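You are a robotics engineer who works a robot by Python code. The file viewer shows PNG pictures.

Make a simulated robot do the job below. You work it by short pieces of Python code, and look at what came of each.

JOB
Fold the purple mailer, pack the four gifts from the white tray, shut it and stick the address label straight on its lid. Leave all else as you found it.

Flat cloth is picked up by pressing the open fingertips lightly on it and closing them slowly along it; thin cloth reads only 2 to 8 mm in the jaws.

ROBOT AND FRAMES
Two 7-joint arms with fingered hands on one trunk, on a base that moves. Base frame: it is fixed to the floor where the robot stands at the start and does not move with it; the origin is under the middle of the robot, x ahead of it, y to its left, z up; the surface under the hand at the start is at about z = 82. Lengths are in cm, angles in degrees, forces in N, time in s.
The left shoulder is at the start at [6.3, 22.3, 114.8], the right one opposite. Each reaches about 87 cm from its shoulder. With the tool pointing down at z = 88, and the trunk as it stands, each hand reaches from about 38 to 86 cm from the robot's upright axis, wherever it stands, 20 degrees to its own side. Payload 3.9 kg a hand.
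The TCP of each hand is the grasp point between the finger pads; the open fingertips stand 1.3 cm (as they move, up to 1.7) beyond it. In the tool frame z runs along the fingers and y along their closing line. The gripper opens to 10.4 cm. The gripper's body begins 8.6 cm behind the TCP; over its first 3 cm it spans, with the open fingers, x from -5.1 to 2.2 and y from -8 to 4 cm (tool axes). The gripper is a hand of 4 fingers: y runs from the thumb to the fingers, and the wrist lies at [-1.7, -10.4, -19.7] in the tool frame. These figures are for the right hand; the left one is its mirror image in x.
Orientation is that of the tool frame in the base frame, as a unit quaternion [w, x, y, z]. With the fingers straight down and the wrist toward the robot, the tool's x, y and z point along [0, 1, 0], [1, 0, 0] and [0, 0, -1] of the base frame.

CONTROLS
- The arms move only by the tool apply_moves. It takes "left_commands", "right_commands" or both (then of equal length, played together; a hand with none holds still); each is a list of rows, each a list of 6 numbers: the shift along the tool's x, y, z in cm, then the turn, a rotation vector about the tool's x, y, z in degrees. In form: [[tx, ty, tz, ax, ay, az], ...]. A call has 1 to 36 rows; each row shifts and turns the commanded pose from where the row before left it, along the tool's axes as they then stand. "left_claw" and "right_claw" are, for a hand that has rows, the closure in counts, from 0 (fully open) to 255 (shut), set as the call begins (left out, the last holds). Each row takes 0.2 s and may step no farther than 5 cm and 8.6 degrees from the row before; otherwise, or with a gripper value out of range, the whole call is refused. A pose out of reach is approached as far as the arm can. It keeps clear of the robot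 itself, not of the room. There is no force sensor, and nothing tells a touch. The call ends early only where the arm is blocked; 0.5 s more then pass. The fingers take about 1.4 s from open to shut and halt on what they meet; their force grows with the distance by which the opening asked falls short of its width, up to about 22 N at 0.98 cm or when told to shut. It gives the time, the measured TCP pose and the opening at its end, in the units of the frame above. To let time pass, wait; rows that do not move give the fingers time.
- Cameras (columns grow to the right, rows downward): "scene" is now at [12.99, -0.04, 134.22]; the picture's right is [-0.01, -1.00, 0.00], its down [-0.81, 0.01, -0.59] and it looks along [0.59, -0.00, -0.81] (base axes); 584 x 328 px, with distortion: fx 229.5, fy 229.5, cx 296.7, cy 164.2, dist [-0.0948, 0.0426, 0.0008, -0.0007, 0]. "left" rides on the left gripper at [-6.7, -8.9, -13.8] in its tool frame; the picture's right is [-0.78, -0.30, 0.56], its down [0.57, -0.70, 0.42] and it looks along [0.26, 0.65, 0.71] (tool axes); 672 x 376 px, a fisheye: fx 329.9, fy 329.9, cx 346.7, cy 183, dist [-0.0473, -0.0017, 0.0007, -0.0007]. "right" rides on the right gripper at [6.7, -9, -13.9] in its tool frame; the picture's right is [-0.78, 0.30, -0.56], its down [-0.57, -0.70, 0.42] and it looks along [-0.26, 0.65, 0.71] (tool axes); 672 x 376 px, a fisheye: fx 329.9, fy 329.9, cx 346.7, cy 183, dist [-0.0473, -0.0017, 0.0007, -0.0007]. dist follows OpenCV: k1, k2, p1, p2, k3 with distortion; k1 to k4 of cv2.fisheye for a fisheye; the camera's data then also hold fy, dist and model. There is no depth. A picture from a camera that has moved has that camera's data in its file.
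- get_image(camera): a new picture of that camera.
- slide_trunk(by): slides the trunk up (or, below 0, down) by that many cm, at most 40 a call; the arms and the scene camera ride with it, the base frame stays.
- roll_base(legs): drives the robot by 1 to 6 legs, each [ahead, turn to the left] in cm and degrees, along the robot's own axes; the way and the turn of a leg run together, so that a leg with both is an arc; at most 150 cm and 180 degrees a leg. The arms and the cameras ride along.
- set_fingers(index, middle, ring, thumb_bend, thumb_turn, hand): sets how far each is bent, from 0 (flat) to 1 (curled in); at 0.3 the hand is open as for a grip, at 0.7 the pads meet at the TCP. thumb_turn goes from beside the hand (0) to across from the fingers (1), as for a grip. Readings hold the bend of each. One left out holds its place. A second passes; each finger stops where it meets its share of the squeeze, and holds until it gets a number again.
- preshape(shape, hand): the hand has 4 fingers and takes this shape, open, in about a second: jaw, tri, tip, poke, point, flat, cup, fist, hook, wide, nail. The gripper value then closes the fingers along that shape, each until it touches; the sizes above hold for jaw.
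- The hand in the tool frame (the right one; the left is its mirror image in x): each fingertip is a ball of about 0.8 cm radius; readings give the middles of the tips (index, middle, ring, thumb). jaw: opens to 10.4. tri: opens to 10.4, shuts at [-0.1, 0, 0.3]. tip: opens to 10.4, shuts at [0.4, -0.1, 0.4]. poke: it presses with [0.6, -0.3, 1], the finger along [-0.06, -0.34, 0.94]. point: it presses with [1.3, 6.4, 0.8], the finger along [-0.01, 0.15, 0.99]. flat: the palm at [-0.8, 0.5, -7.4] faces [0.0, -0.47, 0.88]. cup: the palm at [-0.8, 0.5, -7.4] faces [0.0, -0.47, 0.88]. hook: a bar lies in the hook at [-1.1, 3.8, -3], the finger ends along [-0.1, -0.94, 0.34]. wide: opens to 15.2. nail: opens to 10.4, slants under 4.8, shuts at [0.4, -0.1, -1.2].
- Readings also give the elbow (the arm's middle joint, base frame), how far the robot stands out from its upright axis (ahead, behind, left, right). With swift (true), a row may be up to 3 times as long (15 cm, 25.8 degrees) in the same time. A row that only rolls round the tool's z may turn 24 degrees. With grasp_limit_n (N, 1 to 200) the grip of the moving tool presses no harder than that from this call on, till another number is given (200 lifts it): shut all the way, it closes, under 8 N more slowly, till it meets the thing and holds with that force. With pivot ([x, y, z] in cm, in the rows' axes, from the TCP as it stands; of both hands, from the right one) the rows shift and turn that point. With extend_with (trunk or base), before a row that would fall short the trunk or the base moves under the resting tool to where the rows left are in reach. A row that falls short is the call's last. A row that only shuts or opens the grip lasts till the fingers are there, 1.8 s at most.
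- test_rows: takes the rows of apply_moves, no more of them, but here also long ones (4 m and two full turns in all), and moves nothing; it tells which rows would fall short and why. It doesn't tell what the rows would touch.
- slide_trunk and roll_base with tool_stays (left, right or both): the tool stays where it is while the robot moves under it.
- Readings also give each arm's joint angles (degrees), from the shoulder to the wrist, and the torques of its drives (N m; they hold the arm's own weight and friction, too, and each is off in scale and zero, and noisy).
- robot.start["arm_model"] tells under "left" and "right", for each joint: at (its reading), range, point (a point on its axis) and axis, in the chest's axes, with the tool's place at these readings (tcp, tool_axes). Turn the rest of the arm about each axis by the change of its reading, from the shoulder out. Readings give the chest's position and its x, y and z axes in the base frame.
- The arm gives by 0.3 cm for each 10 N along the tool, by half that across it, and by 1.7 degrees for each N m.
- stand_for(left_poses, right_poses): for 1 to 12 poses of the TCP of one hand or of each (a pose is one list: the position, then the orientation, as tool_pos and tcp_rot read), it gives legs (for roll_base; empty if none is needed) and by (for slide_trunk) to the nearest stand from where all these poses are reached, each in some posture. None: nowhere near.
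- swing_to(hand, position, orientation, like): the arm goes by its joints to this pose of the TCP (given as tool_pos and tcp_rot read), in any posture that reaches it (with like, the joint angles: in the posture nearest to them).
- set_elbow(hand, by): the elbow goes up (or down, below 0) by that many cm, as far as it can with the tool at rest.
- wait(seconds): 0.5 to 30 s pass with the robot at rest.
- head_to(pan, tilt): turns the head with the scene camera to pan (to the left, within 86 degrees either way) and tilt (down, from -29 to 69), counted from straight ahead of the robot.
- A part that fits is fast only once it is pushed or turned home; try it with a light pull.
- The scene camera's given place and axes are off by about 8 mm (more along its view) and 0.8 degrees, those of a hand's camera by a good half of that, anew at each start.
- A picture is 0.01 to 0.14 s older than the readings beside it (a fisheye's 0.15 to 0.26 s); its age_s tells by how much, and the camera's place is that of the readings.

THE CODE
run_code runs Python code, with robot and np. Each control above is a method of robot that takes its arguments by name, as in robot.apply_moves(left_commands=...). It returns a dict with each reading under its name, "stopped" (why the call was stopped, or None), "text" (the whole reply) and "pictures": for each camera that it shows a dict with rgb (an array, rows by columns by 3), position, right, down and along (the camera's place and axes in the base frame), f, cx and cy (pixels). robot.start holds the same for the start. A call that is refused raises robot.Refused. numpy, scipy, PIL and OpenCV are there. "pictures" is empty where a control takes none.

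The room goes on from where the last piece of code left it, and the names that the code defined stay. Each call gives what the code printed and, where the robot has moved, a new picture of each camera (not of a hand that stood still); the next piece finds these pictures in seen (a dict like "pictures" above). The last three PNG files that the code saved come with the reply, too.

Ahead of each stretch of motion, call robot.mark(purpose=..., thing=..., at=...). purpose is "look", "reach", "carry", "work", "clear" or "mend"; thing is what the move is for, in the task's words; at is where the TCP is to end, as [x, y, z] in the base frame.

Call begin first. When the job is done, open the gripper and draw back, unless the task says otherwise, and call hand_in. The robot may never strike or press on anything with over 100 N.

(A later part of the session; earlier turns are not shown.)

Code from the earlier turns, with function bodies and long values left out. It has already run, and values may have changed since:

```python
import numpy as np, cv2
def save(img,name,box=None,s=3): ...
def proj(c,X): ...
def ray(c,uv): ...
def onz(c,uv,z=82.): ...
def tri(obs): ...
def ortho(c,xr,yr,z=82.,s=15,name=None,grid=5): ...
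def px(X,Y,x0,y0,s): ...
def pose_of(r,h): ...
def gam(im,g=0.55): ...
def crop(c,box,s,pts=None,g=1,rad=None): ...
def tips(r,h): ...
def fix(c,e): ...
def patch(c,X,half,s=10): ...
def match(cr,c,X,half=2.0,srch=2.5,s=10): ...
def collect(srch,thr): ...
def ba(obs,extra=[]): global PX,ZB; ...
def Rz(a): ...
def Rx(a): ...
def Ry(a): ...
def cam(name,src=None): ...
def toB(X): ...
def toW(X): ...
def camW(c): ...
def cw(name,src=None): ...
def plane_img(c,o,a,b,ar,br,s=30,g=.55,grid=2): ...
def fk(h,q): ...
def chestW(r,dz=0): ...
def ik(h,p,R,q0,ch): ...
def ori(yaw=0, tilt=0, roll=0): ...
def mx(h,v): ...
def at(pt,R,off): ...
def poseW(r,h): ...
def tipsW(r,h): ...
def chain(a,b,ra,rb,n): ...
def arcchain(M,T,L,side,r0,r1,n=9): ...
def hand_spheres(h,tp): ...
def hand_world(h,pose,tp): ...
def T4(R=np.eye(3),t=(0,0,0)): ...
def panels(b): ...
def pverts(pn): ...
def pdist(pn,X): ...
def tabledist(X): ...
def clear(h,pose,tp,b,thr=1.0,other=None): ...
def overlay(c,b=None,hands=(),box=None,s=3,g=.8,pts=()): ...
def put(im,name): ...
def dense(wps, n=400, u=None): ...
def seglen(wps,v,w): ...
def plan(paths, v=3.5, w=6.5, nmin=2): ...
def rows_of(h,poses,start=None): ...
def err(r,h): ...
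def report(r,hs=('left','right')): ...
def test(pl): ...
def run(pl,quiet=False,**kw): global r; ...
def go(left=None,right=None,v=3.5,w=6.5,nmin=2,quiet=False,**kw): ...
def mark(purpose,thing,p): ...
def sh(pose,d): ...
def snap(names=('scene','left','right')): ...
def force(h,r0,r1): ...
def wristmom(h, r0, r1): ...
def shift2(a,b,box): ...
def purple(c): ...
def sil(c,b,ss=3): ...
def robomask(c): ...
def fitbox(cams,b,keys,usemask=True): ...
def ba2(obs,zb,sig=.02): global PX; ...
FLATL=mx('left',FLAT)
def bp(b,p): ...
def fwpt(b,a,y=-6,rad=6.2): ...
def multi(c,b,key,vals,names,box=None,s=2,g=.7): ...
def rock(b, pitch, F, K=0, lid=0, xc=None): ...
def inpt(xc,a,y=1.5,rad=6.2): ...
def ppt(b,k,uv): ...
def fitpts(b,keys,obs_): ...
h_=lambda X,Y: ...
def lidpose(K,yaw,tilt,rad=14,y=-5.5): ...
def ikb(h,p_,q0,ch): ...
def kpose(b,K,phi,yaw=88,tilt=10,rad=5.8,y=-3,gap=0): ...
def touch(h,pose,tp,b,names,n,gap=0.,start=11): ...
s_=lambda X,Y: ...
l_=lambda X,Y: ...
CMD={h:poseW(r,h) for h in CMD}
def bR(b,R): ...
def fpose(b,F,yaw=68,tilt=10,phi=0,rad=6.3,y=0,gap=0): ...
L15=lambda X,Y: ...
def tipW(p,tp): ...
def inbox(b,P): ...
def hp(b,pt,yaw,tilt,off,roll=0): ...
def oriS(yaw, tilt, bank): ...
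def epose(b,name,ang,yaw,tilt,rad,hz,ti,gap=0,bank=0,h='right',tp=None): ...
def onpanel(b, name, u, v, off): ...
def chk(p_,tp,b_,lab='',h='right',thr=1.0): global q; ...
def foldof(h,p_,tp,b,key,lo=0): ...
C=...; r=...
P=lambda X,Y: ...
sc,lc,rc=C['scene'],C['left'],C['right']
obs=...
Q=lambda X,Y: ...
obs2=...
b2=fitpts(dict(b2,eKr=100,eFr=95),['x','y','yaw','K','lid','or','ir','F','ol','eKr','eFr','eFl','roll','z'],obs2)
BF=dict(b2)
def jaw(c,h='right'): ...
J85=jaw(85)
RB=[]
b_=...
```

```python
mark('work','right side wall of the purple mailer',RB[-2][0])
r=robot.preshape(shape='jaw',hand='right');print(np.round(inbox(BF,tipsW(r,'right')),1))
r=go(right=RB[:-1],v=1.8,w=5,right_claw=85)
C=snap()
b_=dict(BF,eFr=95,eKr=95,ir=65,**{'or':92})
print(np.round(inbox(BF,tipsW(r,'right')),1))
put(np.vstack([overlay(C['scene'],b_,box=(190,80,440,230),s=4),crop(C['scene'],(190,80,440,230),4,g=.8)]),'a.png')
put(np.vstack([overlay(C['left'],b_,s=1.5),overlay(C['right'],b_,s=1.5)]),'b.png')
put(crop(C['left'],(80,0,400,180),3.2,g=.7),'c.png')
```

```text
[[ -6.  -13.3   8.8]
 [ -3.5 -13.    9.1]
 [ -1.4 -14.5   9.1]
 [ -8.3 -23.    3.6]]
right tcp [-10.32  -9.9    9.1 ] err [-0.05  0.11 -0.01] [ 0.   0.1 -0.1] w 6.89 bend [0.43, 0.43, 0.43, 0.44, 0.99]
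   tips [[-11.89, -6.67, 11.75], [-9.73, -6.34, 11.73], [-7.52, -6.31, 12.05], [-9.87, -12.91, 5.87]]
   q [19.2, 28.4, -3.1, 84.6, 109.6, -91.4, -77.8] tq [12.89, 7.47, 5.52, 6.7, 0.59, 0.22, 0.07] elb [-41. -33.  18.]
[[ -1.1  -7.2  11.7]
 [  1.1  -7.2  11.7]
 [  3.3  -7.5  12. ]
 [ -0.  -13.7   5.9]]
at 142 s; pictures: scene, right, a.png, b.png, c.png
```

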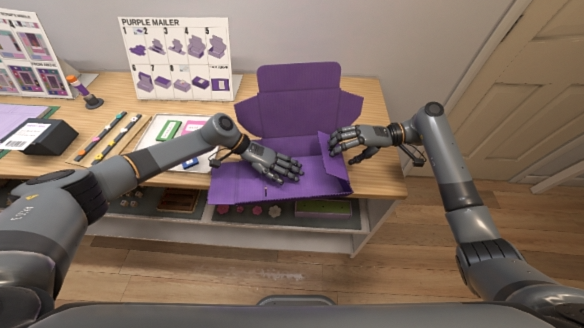

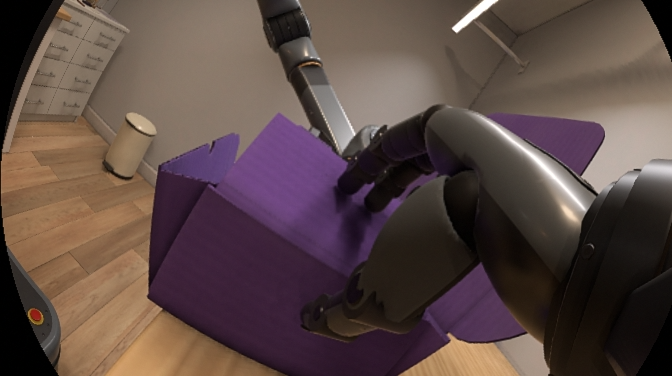

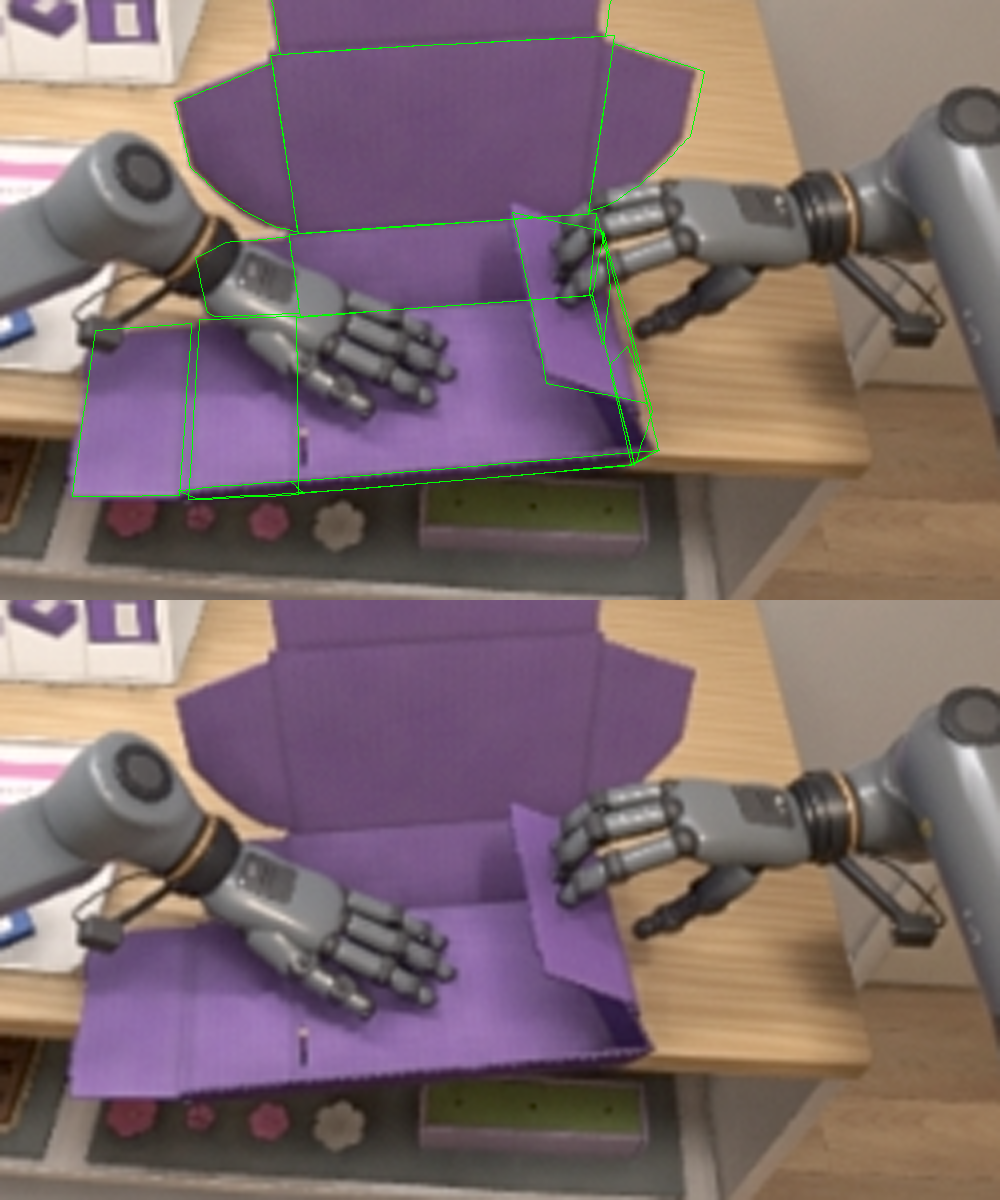

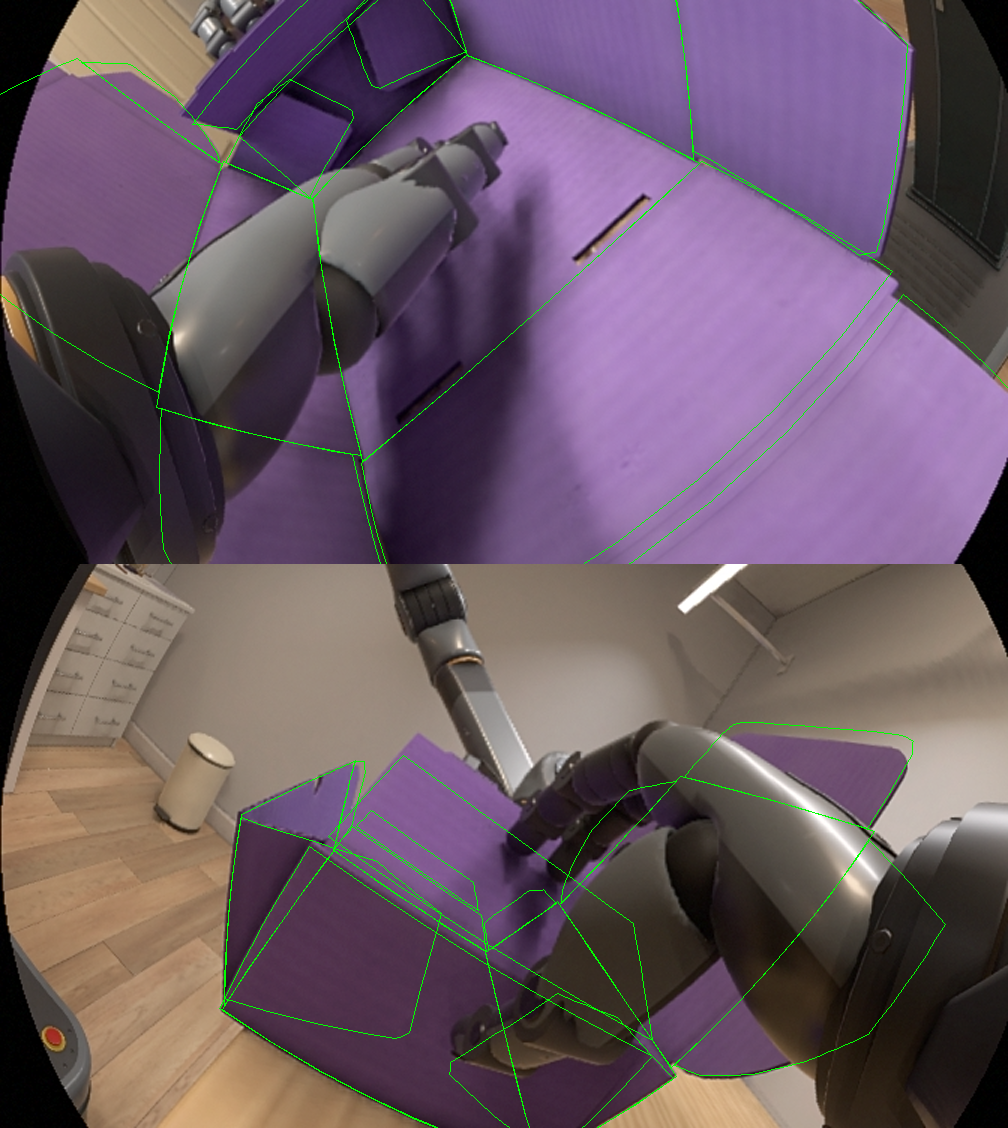

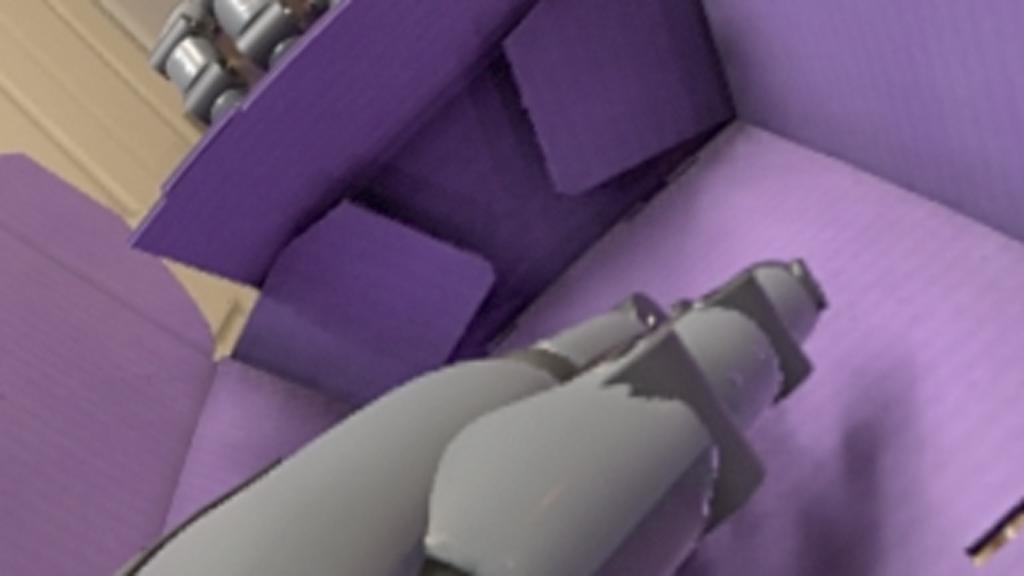

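```python
r0=r
r=go(right=RB[-1:],v=.8,w=2.5)
print(force('right',r0,r))
C=snap()
b_=dict(BF,eFr=100,eKr=100,ir=88,**{'or':90})
print(np.round(inbox(BF,tipsW(r,'right')),1),np.round(inbox(BF,tipW(RB[-1],J85)),1))
put(np.vstack([overlay(C['scene'],b_,box=(190,80,440,230),s=4),crop(C['scene'],(190,80,440,230),4,g=.8)]),'a.png')
put(np.vstack([overlay(C['left'],b_,s=1.5),overlay(C['right'],b_,s=1.5)]),'b.png')
put(crop(C['left'],(80,0,400,180),3.2,g=.55),'c.png')
```

```text
right tcp [-10.26  -9.67   7.97] err [0.06 0.01 0.41] [ 0.6 -0.1  0.1] w 6.99 bend [0.43, 0.41, 0.43, 0.44, 0.99]
   tips [[-11.88, -6.22, 10.27], [-9.66, -5.72, 10.32], [-7.53, -5.81, 10.62], [-9.74, -12.97, 5.05]]
   q [19.2, 29.2, -5.7, 86.9, 105.3, -89.5, -76.8] tq [10.75, 8.27, 4.35, 4.29, -0.96, -0.06, 0.02] elb [-41. -34.  18.]
[-0.7  1.5  6.9]
[[ -1.   -6.8  10.3]
 [  1.2  -6.6  10.3]
 [  3.3  -7.   10.6]
 [  0.1 -13.8   5. ]] [[ -1.   -6.6   9.6]
 [  1.1  -6.5   9.5]
 [  3.3  -6.7   9.9]
 [ -0.  -13.6   4.5]]
at 144 s; pictures: scene, right, a.png, b.png, c.png
```

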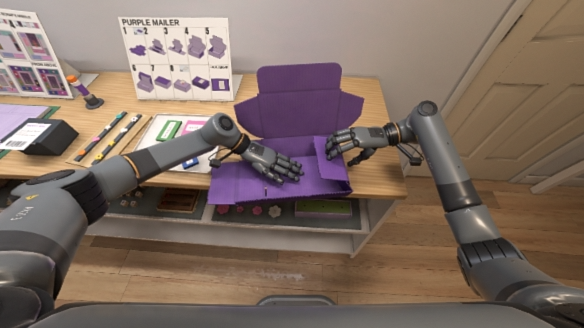

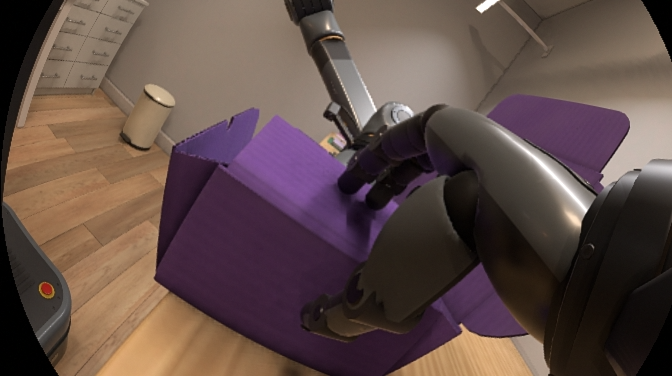

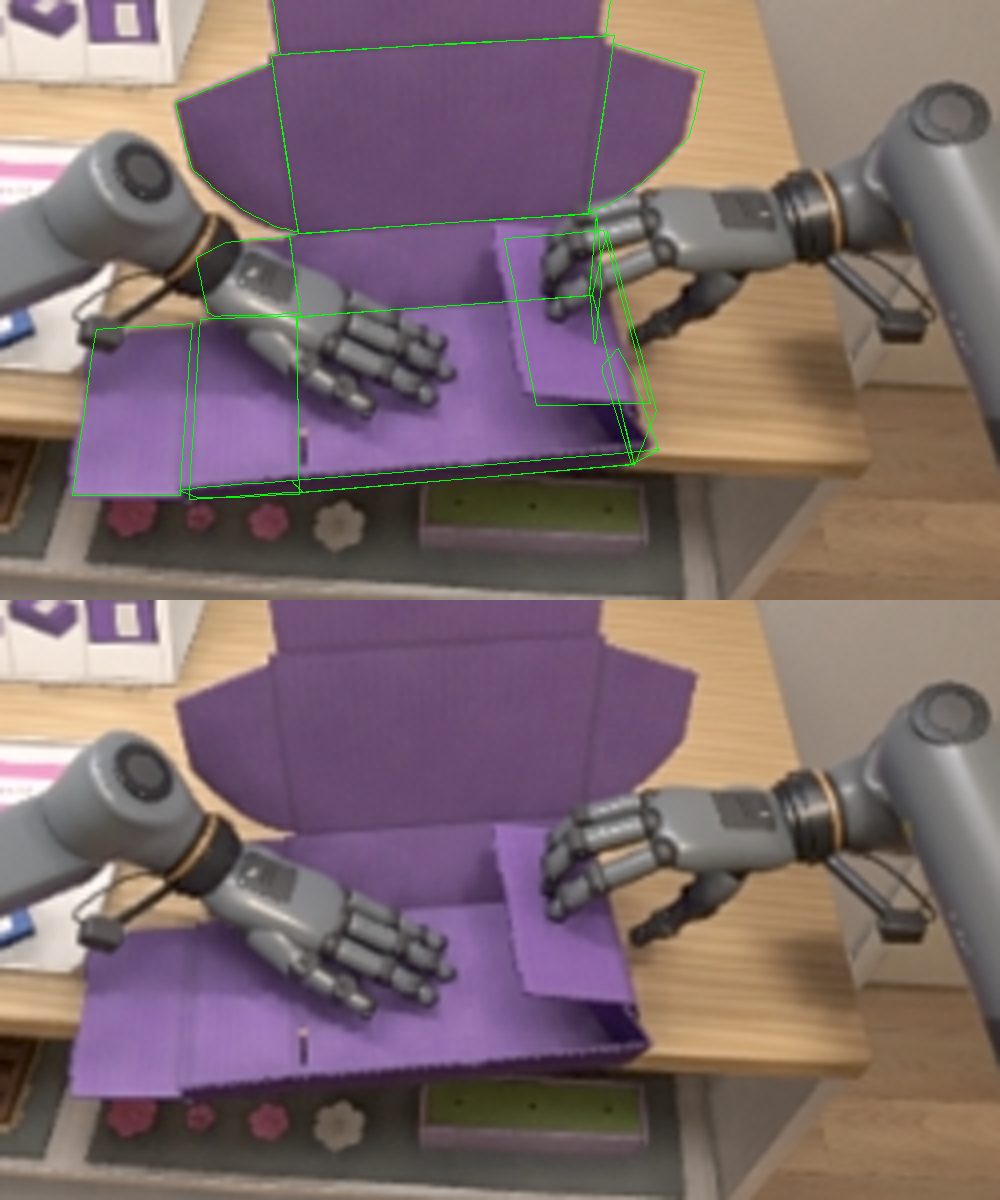

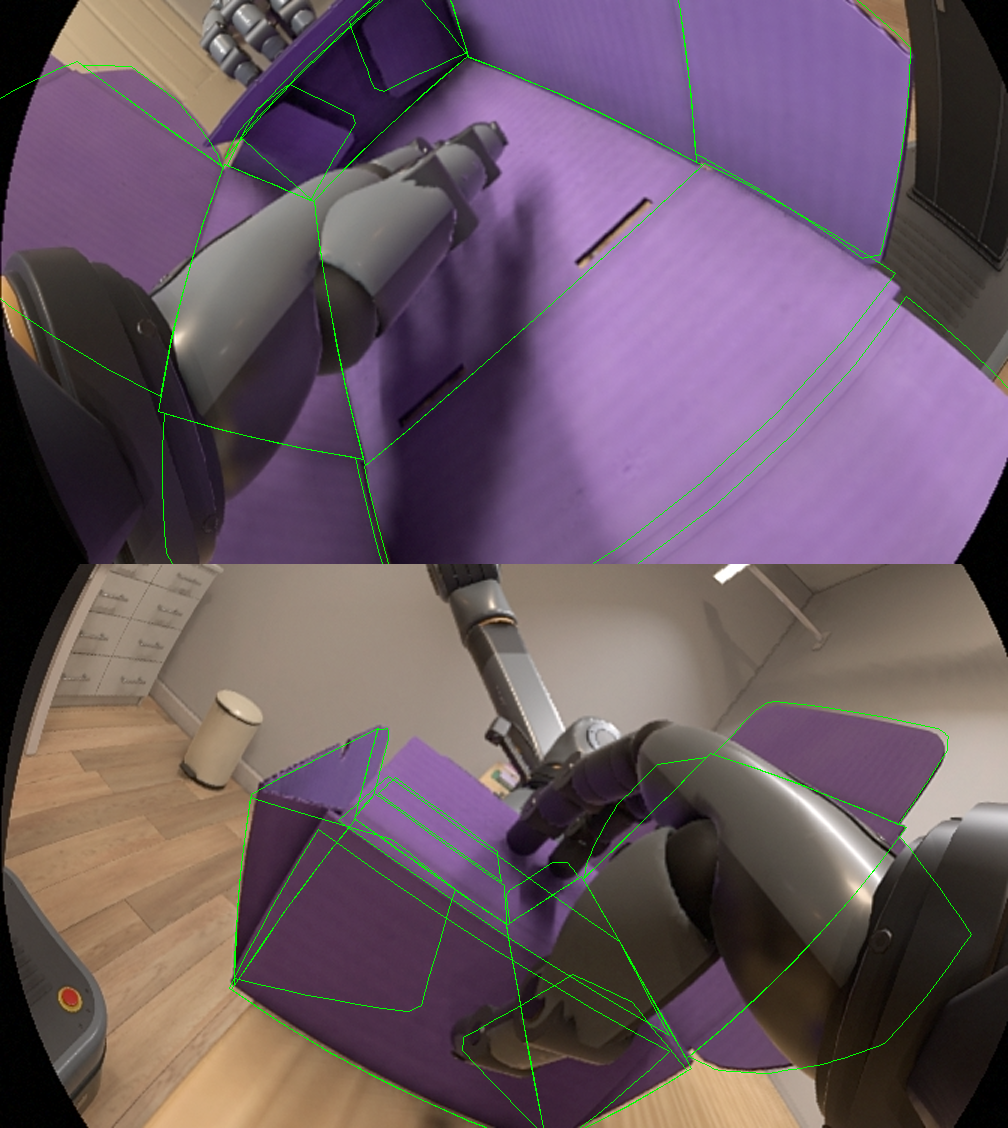

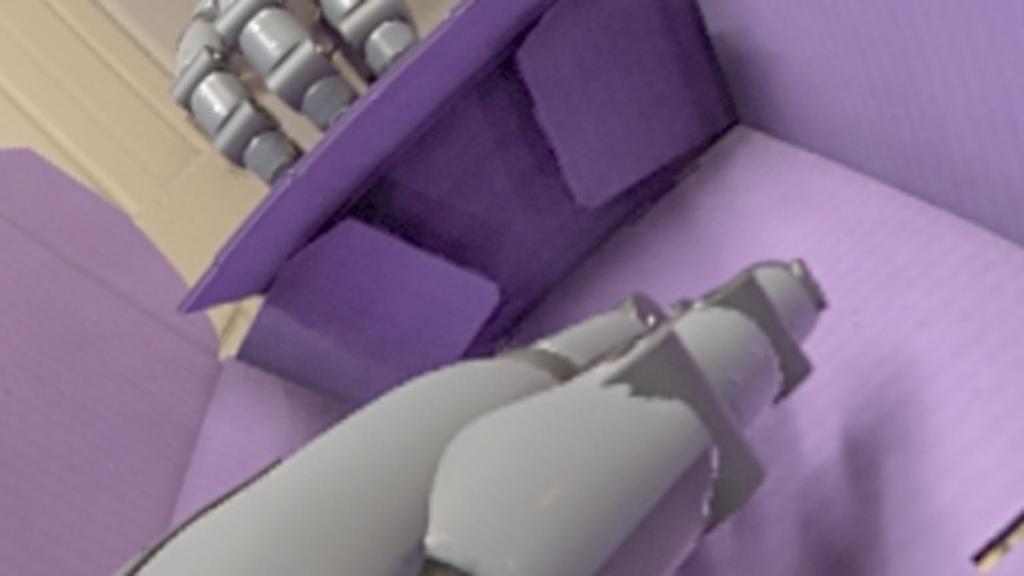

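```python
sc,lc,rc=C['scene'],C['left'],C['right']
put(crop(rc,(130,90,330,300),5,g=.6),'b.png')
obs=[(lc,'base',(-2.6,11.85),L15(577,265)),(lc,'base',(-5.9,11.85),L15(651,200)),(lc,'base',(2.6,11.85),L15(463,367)),(lc,'base',(5.9,11.85),L15(400,424)),
(sc,'dr',(12.5,-6.9),P(696,74)),(sc,'dl',(12.5,6.9),P(176,103)),(sc,'lid',(15.6,-11.4),P(603,35)),(sc,'lid',(15.6,11.4),P(269,55)),
(rc,'or',(-8.1,0),L15(233,983-564)),(rc,'or',(-8.1,-7.9),L15(325,817-564)),(rc,'ir',(-7.4,-7.7),L15(414,736-564)),(sc,'ir',(7.4,-7.7),P(496,224)),(sc,'ir',(-7.4,-7.7),P(526,391)),(rc,'F',(-7.8,-12.1),L15(260,781-564)),
(lc,'K',(7.9,-12.1),Q(238,357)),(lc,'eKr',(6.1,-7.6),Q(352,219)),(lc,'eKr',(.8,-7.6),Q(497,285)),(lc,'eKr',(7.4,-5),Q(288,262)),(lc,'eFr',(-6.1,-7.6),Q(517,48)),(lc,'eFr',(-.8,-7.6),Q(576,203)),(lc,'base',(-8,-12.4),Q(739,124)),(lc,'ir',(7.4,-7.7),Q(178,311)),(lc,'F',(0,12.1),L15(698,164))]
b2=fitpts(dict(b_,eKr=112,eFr=110),['x','y','yaw','K','lid','or','ir','F','eKr','eFr','z'],obs)
for k,uv in [('eKr',(7.4,-5)),('eKr',(6.1,-7.6)),('eKr',(7.7,0)),('eFr',(-7.4,-5)),('eFr',(-6.1,-7.6)),('eFr',(-7.7,0)),('or',(0,-7.9)),('ir',(0,0)),('ir',(0,-7.7))]: print(k,uv,np.round(inbox(b2,ppt(b2,k,uv)),2))
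put(np.vstack([overlay(lc,b2,box=(80,0,400,180),s=3.2,g=.55),overlay(rc,b2,box=(130,90,450,300),s=3.2,g=.6)]),'a.png')
report(r)
```

```text
{'x': -11.88, 'y': 0.74, 'yaw': 8.07, 'K': 73.6, 'lid': 9.56, 'or': 98.01, 'ir': 65.64, 'F': 71.98, 'eKr': 119.84, 'eFr': 117.28, 'z': 0.03} res [1.5 0.3 0.7 1.5 2.1 0.7 2.6 0.4 2.5 0.9 3.2 0.5 0.5 8.1 5.4 1.1 1.  2.5
 0.8 1.8 2.3 3.2 0.3]
eKr (7.4, -5) [[ 5.93 -9.61  8.45]]
eKr (6.1, -7.6) [[ 3.4  -8.32  7.84]]
eKr (7.7, 0) [[ 10.17 -12.1    7.52]]
eFr (-7.4, -5) [[-6.06 -9.81  8.54]]
eFr (-6.1, -7.6) [[-3.46 -8.62  8.02]]
eFr (-7.7, 0) [[-10.38 -12.1    7.45]]
or (0, -7.9) [[  0.   -11.3    7.95]]
ir (0, 0) [[ -0.   -10.87   8.44]]
ir (0, -7.7) [[-0.   -3.49 10.61]]
left tcp [-11.69  11.58  -2.21] err [ 0.5  -0.68  0.92] [-2.6 -0.5  1. ] w 9.6 bend [0.0, 0.01, 0.0, 0.7, 0.0]
   tips [[-13.75, 2.57, 1.38], [-11.19, 1.3, 0.79], [-8.36, 2.07, 0.85], [-15.92, 6.79, 3.36]]
   q [45.4, 45.3, -67.7, 66.7, -60.2, 58.9, 89.3] tq [9.69, 8.99, 1.26, -0.51, -2.1, 0.66, -0.05] elb [-36.  40.  28.]
right tcp [-10.26  -9.67   7.97] err [0.06 0.01 0.41] [ 0.6 -0.1  0.1] w 6.99 bend [0.43, 0.41, 0.43, 0.44, 0.99]
   tips [[-11.88, -6.22, 10.27], [-9.66, -5.72, 10.32], [-7.53, -5.81, 10.62], [-9.74, -12.97, 5.05]]
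   q [19.2, 29.2, -5.7, 86.9, 105.3, -89.5, -76.8] tq [10.75, 8.27, 4.35, 4.29, -0.96, -0.06, 0.02] elb [-41. -34.  18.]
at 144 s; pictures: b.png, a.png
```

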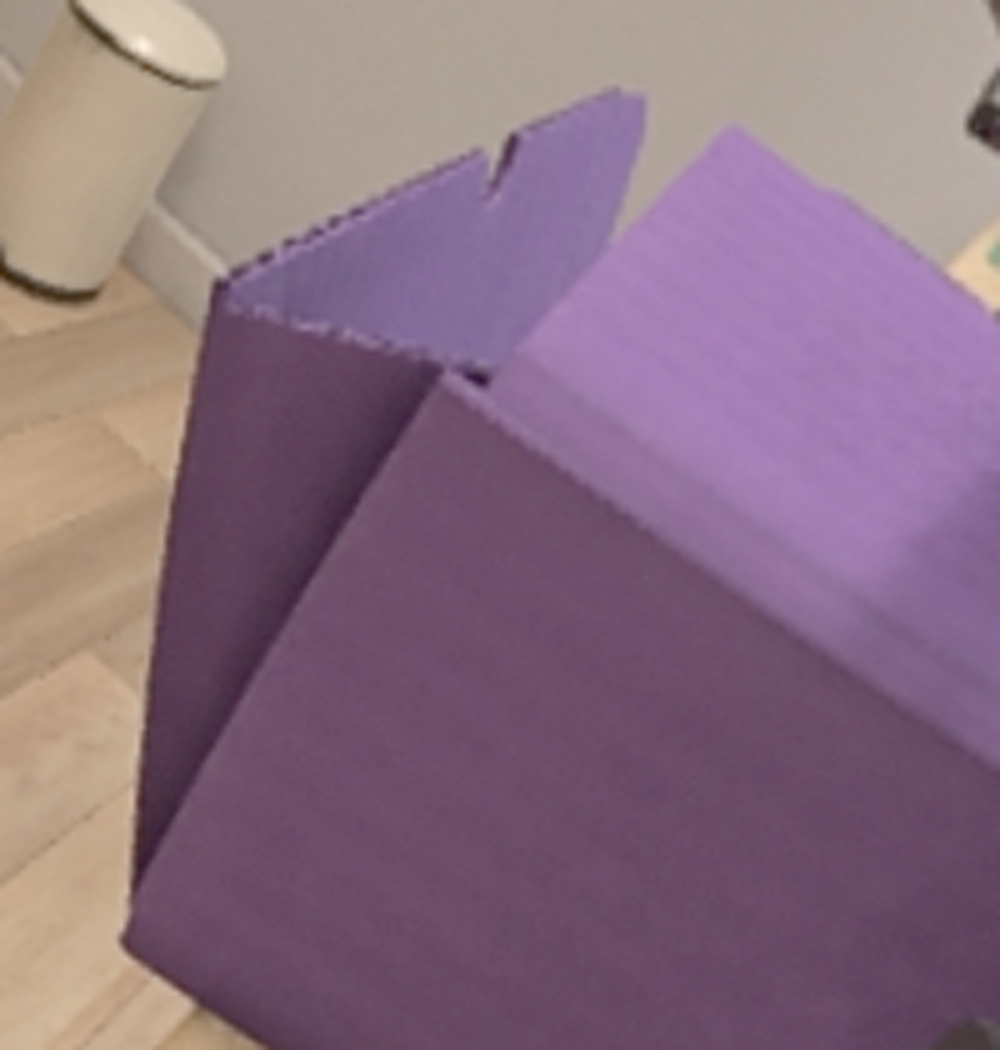

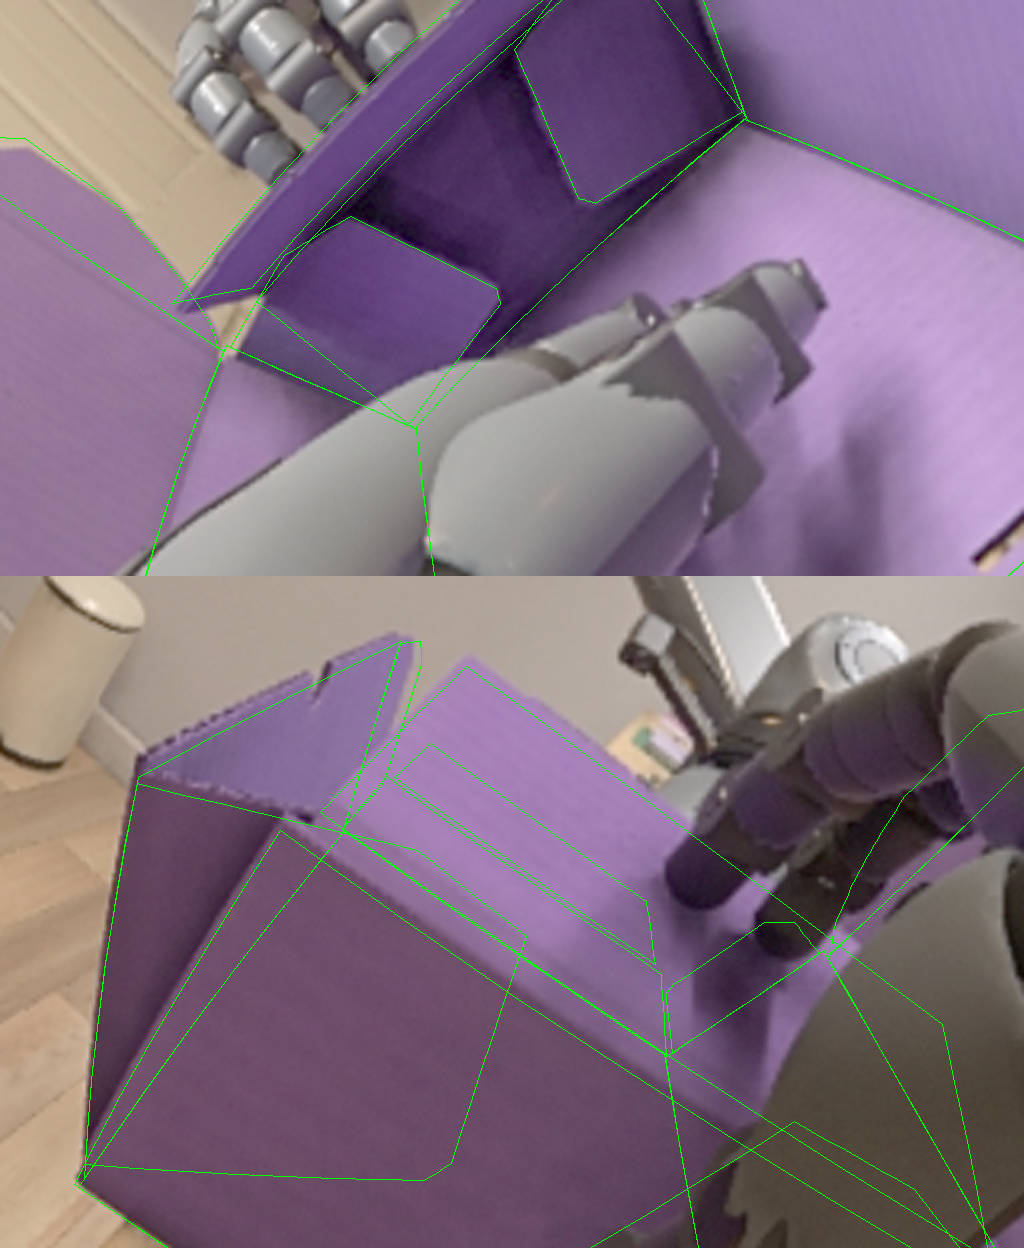

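```python
BF=dict(b2);BF.pop('z');BF.update(x=-11.9,y=0.75,yaw=8.1)
am=robot.start['arm_model']['left']
print([ (j['range']) for j in am['joints']] if isinstance(am,dict) and 'joints' in am else am)
ch=chestW(r);JL=jaw(0,'left')
for lab,pt,yaw,tilt in [('up',(-1,10,13),-60,0),('up2',(2,14,24),-30,5),('flap',(14,14.5,19),0,10),('pull',(6.5,14.5,19),0,10),('front',(-1.5,4.5,0.9),0,0),('front-20',(-1.5,4.5,0.9),-20,0)]:
    p_=hp(BF,pt,yaw,tilt,JL[1])
    for s in [r['left_joint angles'],[30,40,-45,100,65,-65,-35],[0,30,-20,100,0,-60,0]]:
        x=ik('left',*p_,s,ch);print(lab,np.round(x[0]).astype(int).tolist(),round(x[1],2))
```

```text
{'at': [-18.58, 59.29, 51.64, 110.62, 75.4, -90.04, -7.95], 'range': [[-66.0, 170.0], [-23.0, 147.0], [-147.0, 147.0], [2.0, 144.0], [-164.0, 164.0], [-115.0, 115.0], [-172.0, 172.0]], 'point': [[6.98, 15.34, 0.01], [6.33, 22.26, 0.11], [4.28, 29.62, -4.0], [1.75, 48.19, -12.22], [10.5, 52.55, -6.55], [28.15, 61.85, 6.77], [31.46, 61.85, 2.38]], 'axis': [[0.0, -0.9553, -0.2956], [0.9479, 0.0942, -0.3042], [0.2363, -0.8484, 0.4737], [0.6108, -0.2494, -0.7515], [-0.7905, -0.1382, -0.5966], [0.1105, -0.9904, 0.0831], [-0.6019, -0.0001, 0.7986]], 'slides': [False, False, False, False, False, False, False], 'tcp': [38.59, 60.17, -12.89], 'tool_axes': [[0.0, 1.0, 0.0001], [1.0, 0.0, 0.0001], [0.0001, 0.0001, -1.0]]}
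up [54, 84, -68, 120, -91, 38, 172] 0.01
up [10, 48, -23, 138, 54, -76, 0] 0.0
up [6, 35, -19, 137, 48, -86, -7] 0.0
up2 [-14, 147, 3, 131, -37, 4, 172] 1.92
up2 [13, 10, -15, 144, 16, -110, 8] 0.0
up2 [13, 10, -15, 144, 16, -110, 8] 0.0
flap [63, 66, -76, 127, 28, -75, 92] 0.0
flap [31, 40, -42, 123, 11, -89, 63] 0.0
flap [18, 6, -24, 117, -13, -91, 32] 0.0
pull [49, 66, -67, 140, 21, -87, 92] 0.0
pull [25, 43, -45, 136, 6, -96, 68] 0.0
pull [6, 0, -30, 130, -23, -94, 27] 0.0
front [33, 35, -78, 120, 1, -91, 93] 0.0
front [0, 10, -53, 113, -25, -86, 57] 0.0
front [-6, 3, -49, 112, -31, -82, 50] 0.0
front-20 [40, 50, -84, 126, 6, -71, 84] 0.0
front-20 [-2, 18, -48, 121, -12, -76, 37] 0.0
front-20 [-8, 9, -44, 120, -16, -75, 28] 0.0
at 144 s; pictures: none, as the robot has not moved
```

```python
def hpL(b,pt,yaw,tilt,off,bank=0): return at(bp(b,pt),bR(b,oriS(yaw,tilt,bank)),off)
q=r['left_joint angles']
def dpose(b,K,lid,gap=0,yaw=-102,tilt=4,u=9.5,v=0.2,dl=3):
    b=dict(b,K=K,lid=lid,dl=dl if gap==0 else 0);M=panels(b)['dl'][0]
    return touch('left',at(ppt(b,'dl',(u,v)),bR(b,ori(yaw,tilt)),FLATL[0]),FLATL,b,['dl','lid'],-M[:3,2],gap+.05,7),b
print(np.round(inbox(BF,tipW(CMD['left'],FLATL)),1))
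LA=[hpL(BF,(0.6,2.5,3.5),-98,4,FLATL[1]),hpL(BF,(1.5,13,10),-96,4,FLATL[1]),hpL(BF,(5,21,14.5),-95,4,FLATL[1]),hpL(BF,(13,22,16),-96,4,FLATL[1]),hpL(BF,(17.5,19.5,16.5),-98,4,FLATL[1])]
for p_ in LA: chk(p_,FLATL,BF,h='left',thr=2)
LB=[]
for a in [(73.6,9.6,1.2),(80,13,0),(87,16,0)]:
    p_,b_=dpose(BF,*a);LB.append(p_);chk(p_,FLATL,b_,a,h='left',thr=2)
LF=[hpL(BF,(-13,8,10),-75,8,FLATL[2]),hpL(BF,(-12.5,-3,7),-72,8,FLATL[2]),hpL(BF,(-9.2,-4,6.8),-72,8,FLATL[2])]
for p_ in LF: chk(p_,FLATL,BF,h='left',thr=2)
t_=test(plan({'left':LA+LB},v=3.5,w=6))
```

```text
[[-2.2  2.6  0. ]
 [ 0.2  1.2 -0.9]
 [ 3.1  1.3 -0.4]
 [-3.4  7.2  2.3]]
 [[-2.0, 3.7, 4.2], [0.6, 2.5, 3.5], [3.5, 2.8, 4.2], [-3.8, 8.1, 6.4]] [45, 55, -67, 81, -64, 52, 98] 0.0 []
 [[-1.2, 14.1, 10.7], [1.5, 13.0, 10.0], [4.4, 13.4, 10.7], [-3.1, 18.5, 12.9]] [41, 72, -61, 87, -55, 60, 92] 0.0 []
 [[2.3, 22.0, 15.2], [5.0, 21.0, 14.5], [7.9, 21.5, 15.2], [0.3, 26.4, 17.4]] [44, 77, -60, 78, -48, 70, 85] 0.0 []
 [[10.3, 23.1, 16.7], [13.0, 22.0, 16.0], [15.9, 22.4, 16.7], [8.4, 27.5, 18.9]] [59, 63, -69, 50, -46, 81, 78] 0.0 []
 [[14.9, 20.7, 17.2], [17.5, 19.5, 16.5], [20.4, 19.8, 17.2], [13.1, 25.1, 19.4]] [70, 47, -84, 24, -36, 88, 70] 0.0 []
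(73.6, 9.6, 1.2) [[15.1, 11.6, 16.7], [17.6, 10.3, 15.9], [20.5, 10.4, 16.6], [13.7, 16.2, 18.8]] [75, 37, -94, 21, -28, 85, 71] 0.0 ['dl-thumbtip 1.2']
(80, 13, 0) [[10.8, 11.7, 17.5], [13.4, 10.4, 16.7], [16.2, 10.5, 17.4], [9.4, 16.3, 19.6]] [74, 54, -89, 50, -34, 74, 79] 0.0 ['lid-indextip 1.2', 'dl-thumbtip 0.1']
(87, 16, 0) [[7.8, 11.7, 17.6], [10.3, 10.3, 16.9], [13.2, 10.5, 17.5], [6.3, 16.3, 19.7]] [72, 60, -87, 63, -37, 70, 83] 0.0 ['lid-indextip 0.8', 'dl-thumbtip 0.1']
 [[-18.4, 6.6, 10.1], [-15.5, 6.5, 9.4], [-13.0, 8.0, 10.0], [-21.8, 10.2, 11.9]] [56, 95, -103, 135, -73, 7, 125] 0.0 []
 [[-17.8, -4.7, 7.1], [-14.9, -4.6, 6.4], [-12.5, -3.0, 7.0], [-21.4, -1.3, 8.9]] [72, 63, -124, 134, -22, -27, 88] 0.0 ['F-ringtip 1.3']
 [[-14.5, -5.7, 6.9], [-11.6, -5.6, 6.2], [-9.2, -4.0, 6.8], [-18.1, -2.3, 8.7]] [69, 62, -117, 131, -12, -24, 79] 0.0 ['F-ring -0.2']
18 rows: every row is in reach
left fingertips at the last pose, as now bent (base frame): [[48.6, -23.6, 99.6], [51.0, -25.2, 99.2], [53.9, -25.0, 99.4], [47.2, -19.0, 101.7]]
at 144 s; pictures: scene
```

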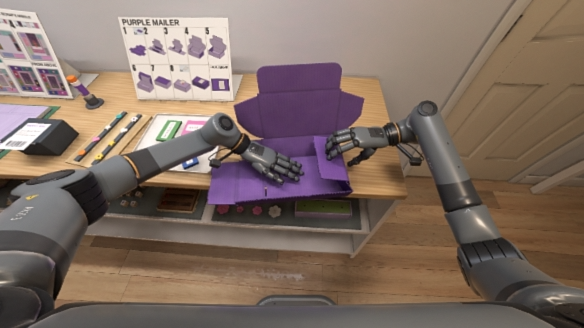

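```python
R1=hp(BF,(1.1,-8.3,10.6),90,38,J85[1])
mark('work','right side wall of the purple mailer',R1[0])
r=go(right=[R1],v=.8,w=3)
C1=snap(('scene','left','right'))
print(np.round(inbox(BF,tipsW(r,'right')),1))
b_=dict(BF,ir=70,eFr=100,eKr=100,**{'or':89})
put(np.vstack([overlay(C1['left'],b_,box=(80,0,400,180),s=3.2,g=.55),overlay(C1['right'],b_,box=(130,90,450,300),s=3.2,g=.6)]),'a.png')
```

```text
right tcp [-10.21 -11.34   8.56] err [-0.02 -0.01  0.01] [ 0.1 -0.2 -0. ] w 6.64 bend [0.43, 0.46, 0.43, 0.44, 0.99]
   tips [[-11.75, -7.92, 10.85], [-9.59, -7.89, 10.66], [-7.44, -7.52, 11.24], [-9.71, -14.62, 5.61]]
   q [18.8, 31.4, -4.6, 86.9, 107.7, -90.3, -76.9] tq [12.26, 7.76, 5.37, 6.05, 0.54, 0.01, 0.09] elb [-41. -35.  18.]
[[ -1.1  -8.6  10.9]
 [  1.1  -8.9  10.7]
 [  3.2  -8.8  11.2]
 [  0.  -15.5   5.6]]
at 146 s; pictures: scene, right, a.png
```

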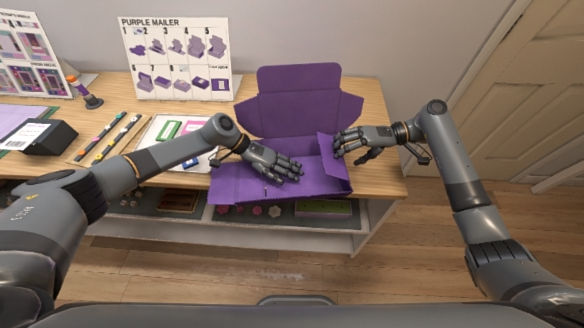

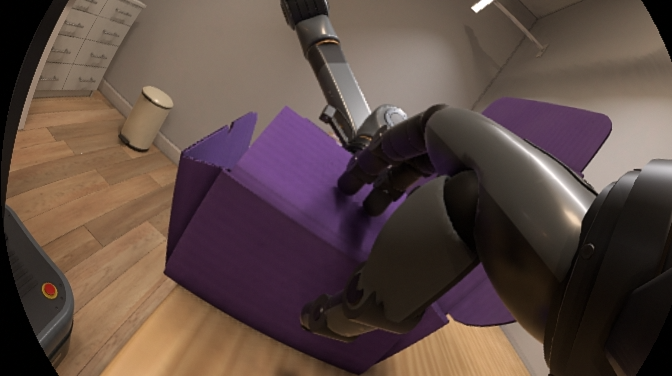

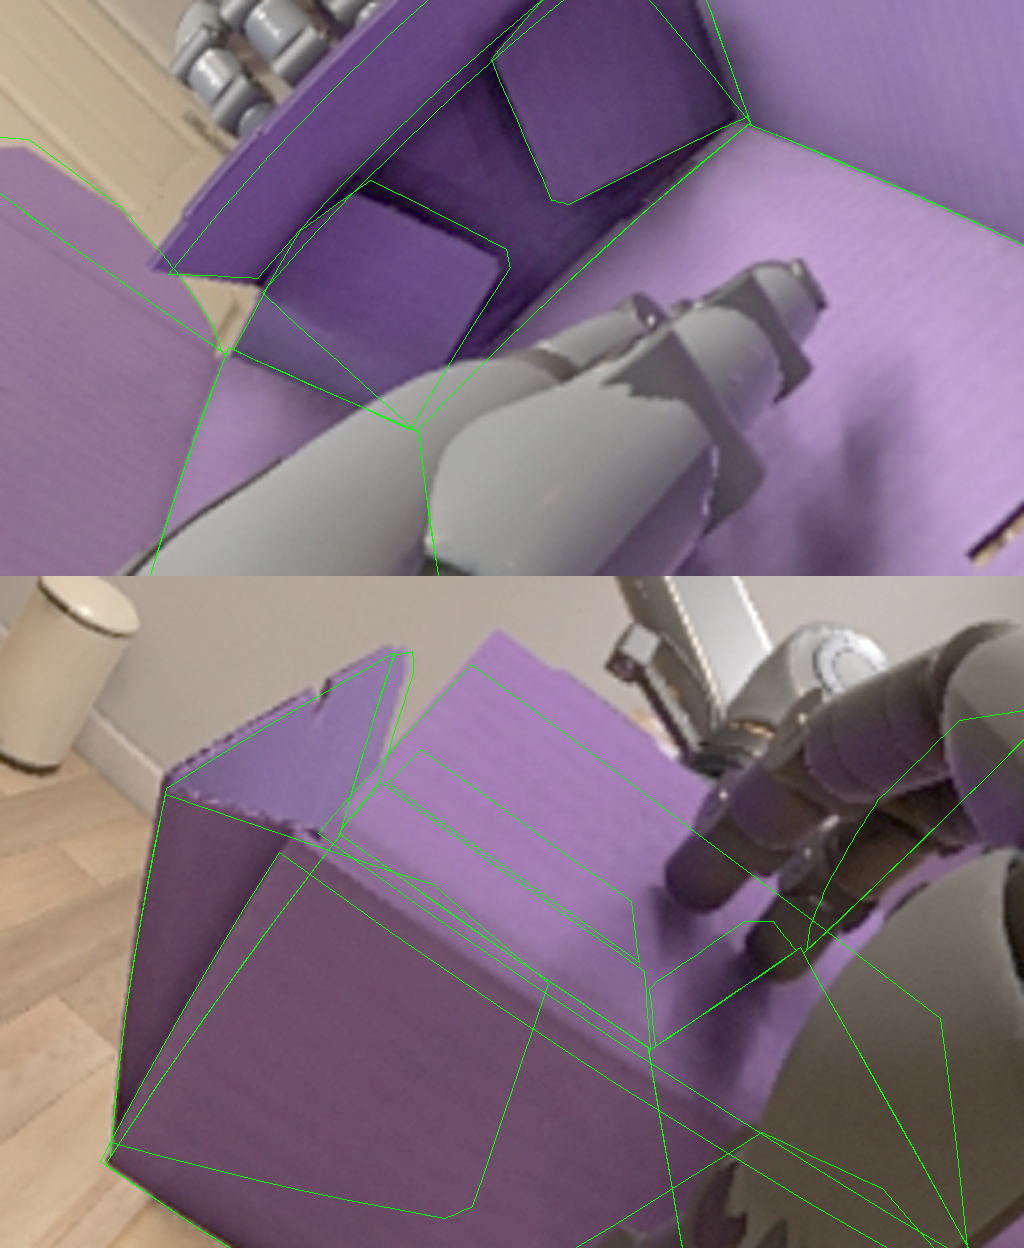

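```python
mark('work','back wall of the purple mailer',LB[-1][0])
r=go(left=LA+LB[:1],v=3.5,w=6)
C1=snap(('scene',))
r=go(left=LB[1:],v=1.3,w=6)
C=snap()
b_=dict(BF,K=87,lid=16,ir=62,eFr=100,eKr=92,**{'or':91})
put(np.vstack([overlay(C1['scene'],dict(b_,K=73.6,lid=9.6),box=(190,60,440,220),s=4),overlay(C['scene'],b_,box=(190,60,440,220),s=4)]),'a.png')
put(np.vstack([overlay(C['left'],b_,s=1.5),overlay(C['right'],b_,s=1.5)]),'b.png')
```

```text
left tcp [ 3.95 23.53 13.33] err [ 0.25 -0.1  -0.27] [ 0.3  0.2 -0. ] w 9.6 bend [0.0, 0.0, 0.0, 0.7, 0.0]
   tips [[1.78, 14.35, 16.39], [4.39, 13.14, 15.91], [7.07, 13.89, 15.99], [-0.55, 18.47, 18.43]]
   q [71.2, 33.1, -67.6, 14.8, -54.0, 89.3, 72.6] tq [22.22, 9.0, 4.35, 0.11, 1.54, 0.15, 0.12] elb [-27.  32.  36.]
left tcp [-3.4  22.7  14.64] err [0.15 0.02 0.11] [0.2 0.1 0.1] w 9.6 bend [0.0, 0.0, 0.0, 0.33, 0.0]
   tips [[-5.56, 13.51, 17.71], [-2.94, 12.31, 17.24], [-0.27, 13.06, 17.33], [-7.89, 17.69, 19.71]]
   q [59.5, 55.7, -62.0, 59.7, -55.8, 77.8, 89.1] tq [19.82, 8.78, 8.68, 0.41, 1.61, 0.13, 0.03] elb [-34.  42.  36.]
at 151 s; pictures: scene, left, a.png, b.png
```

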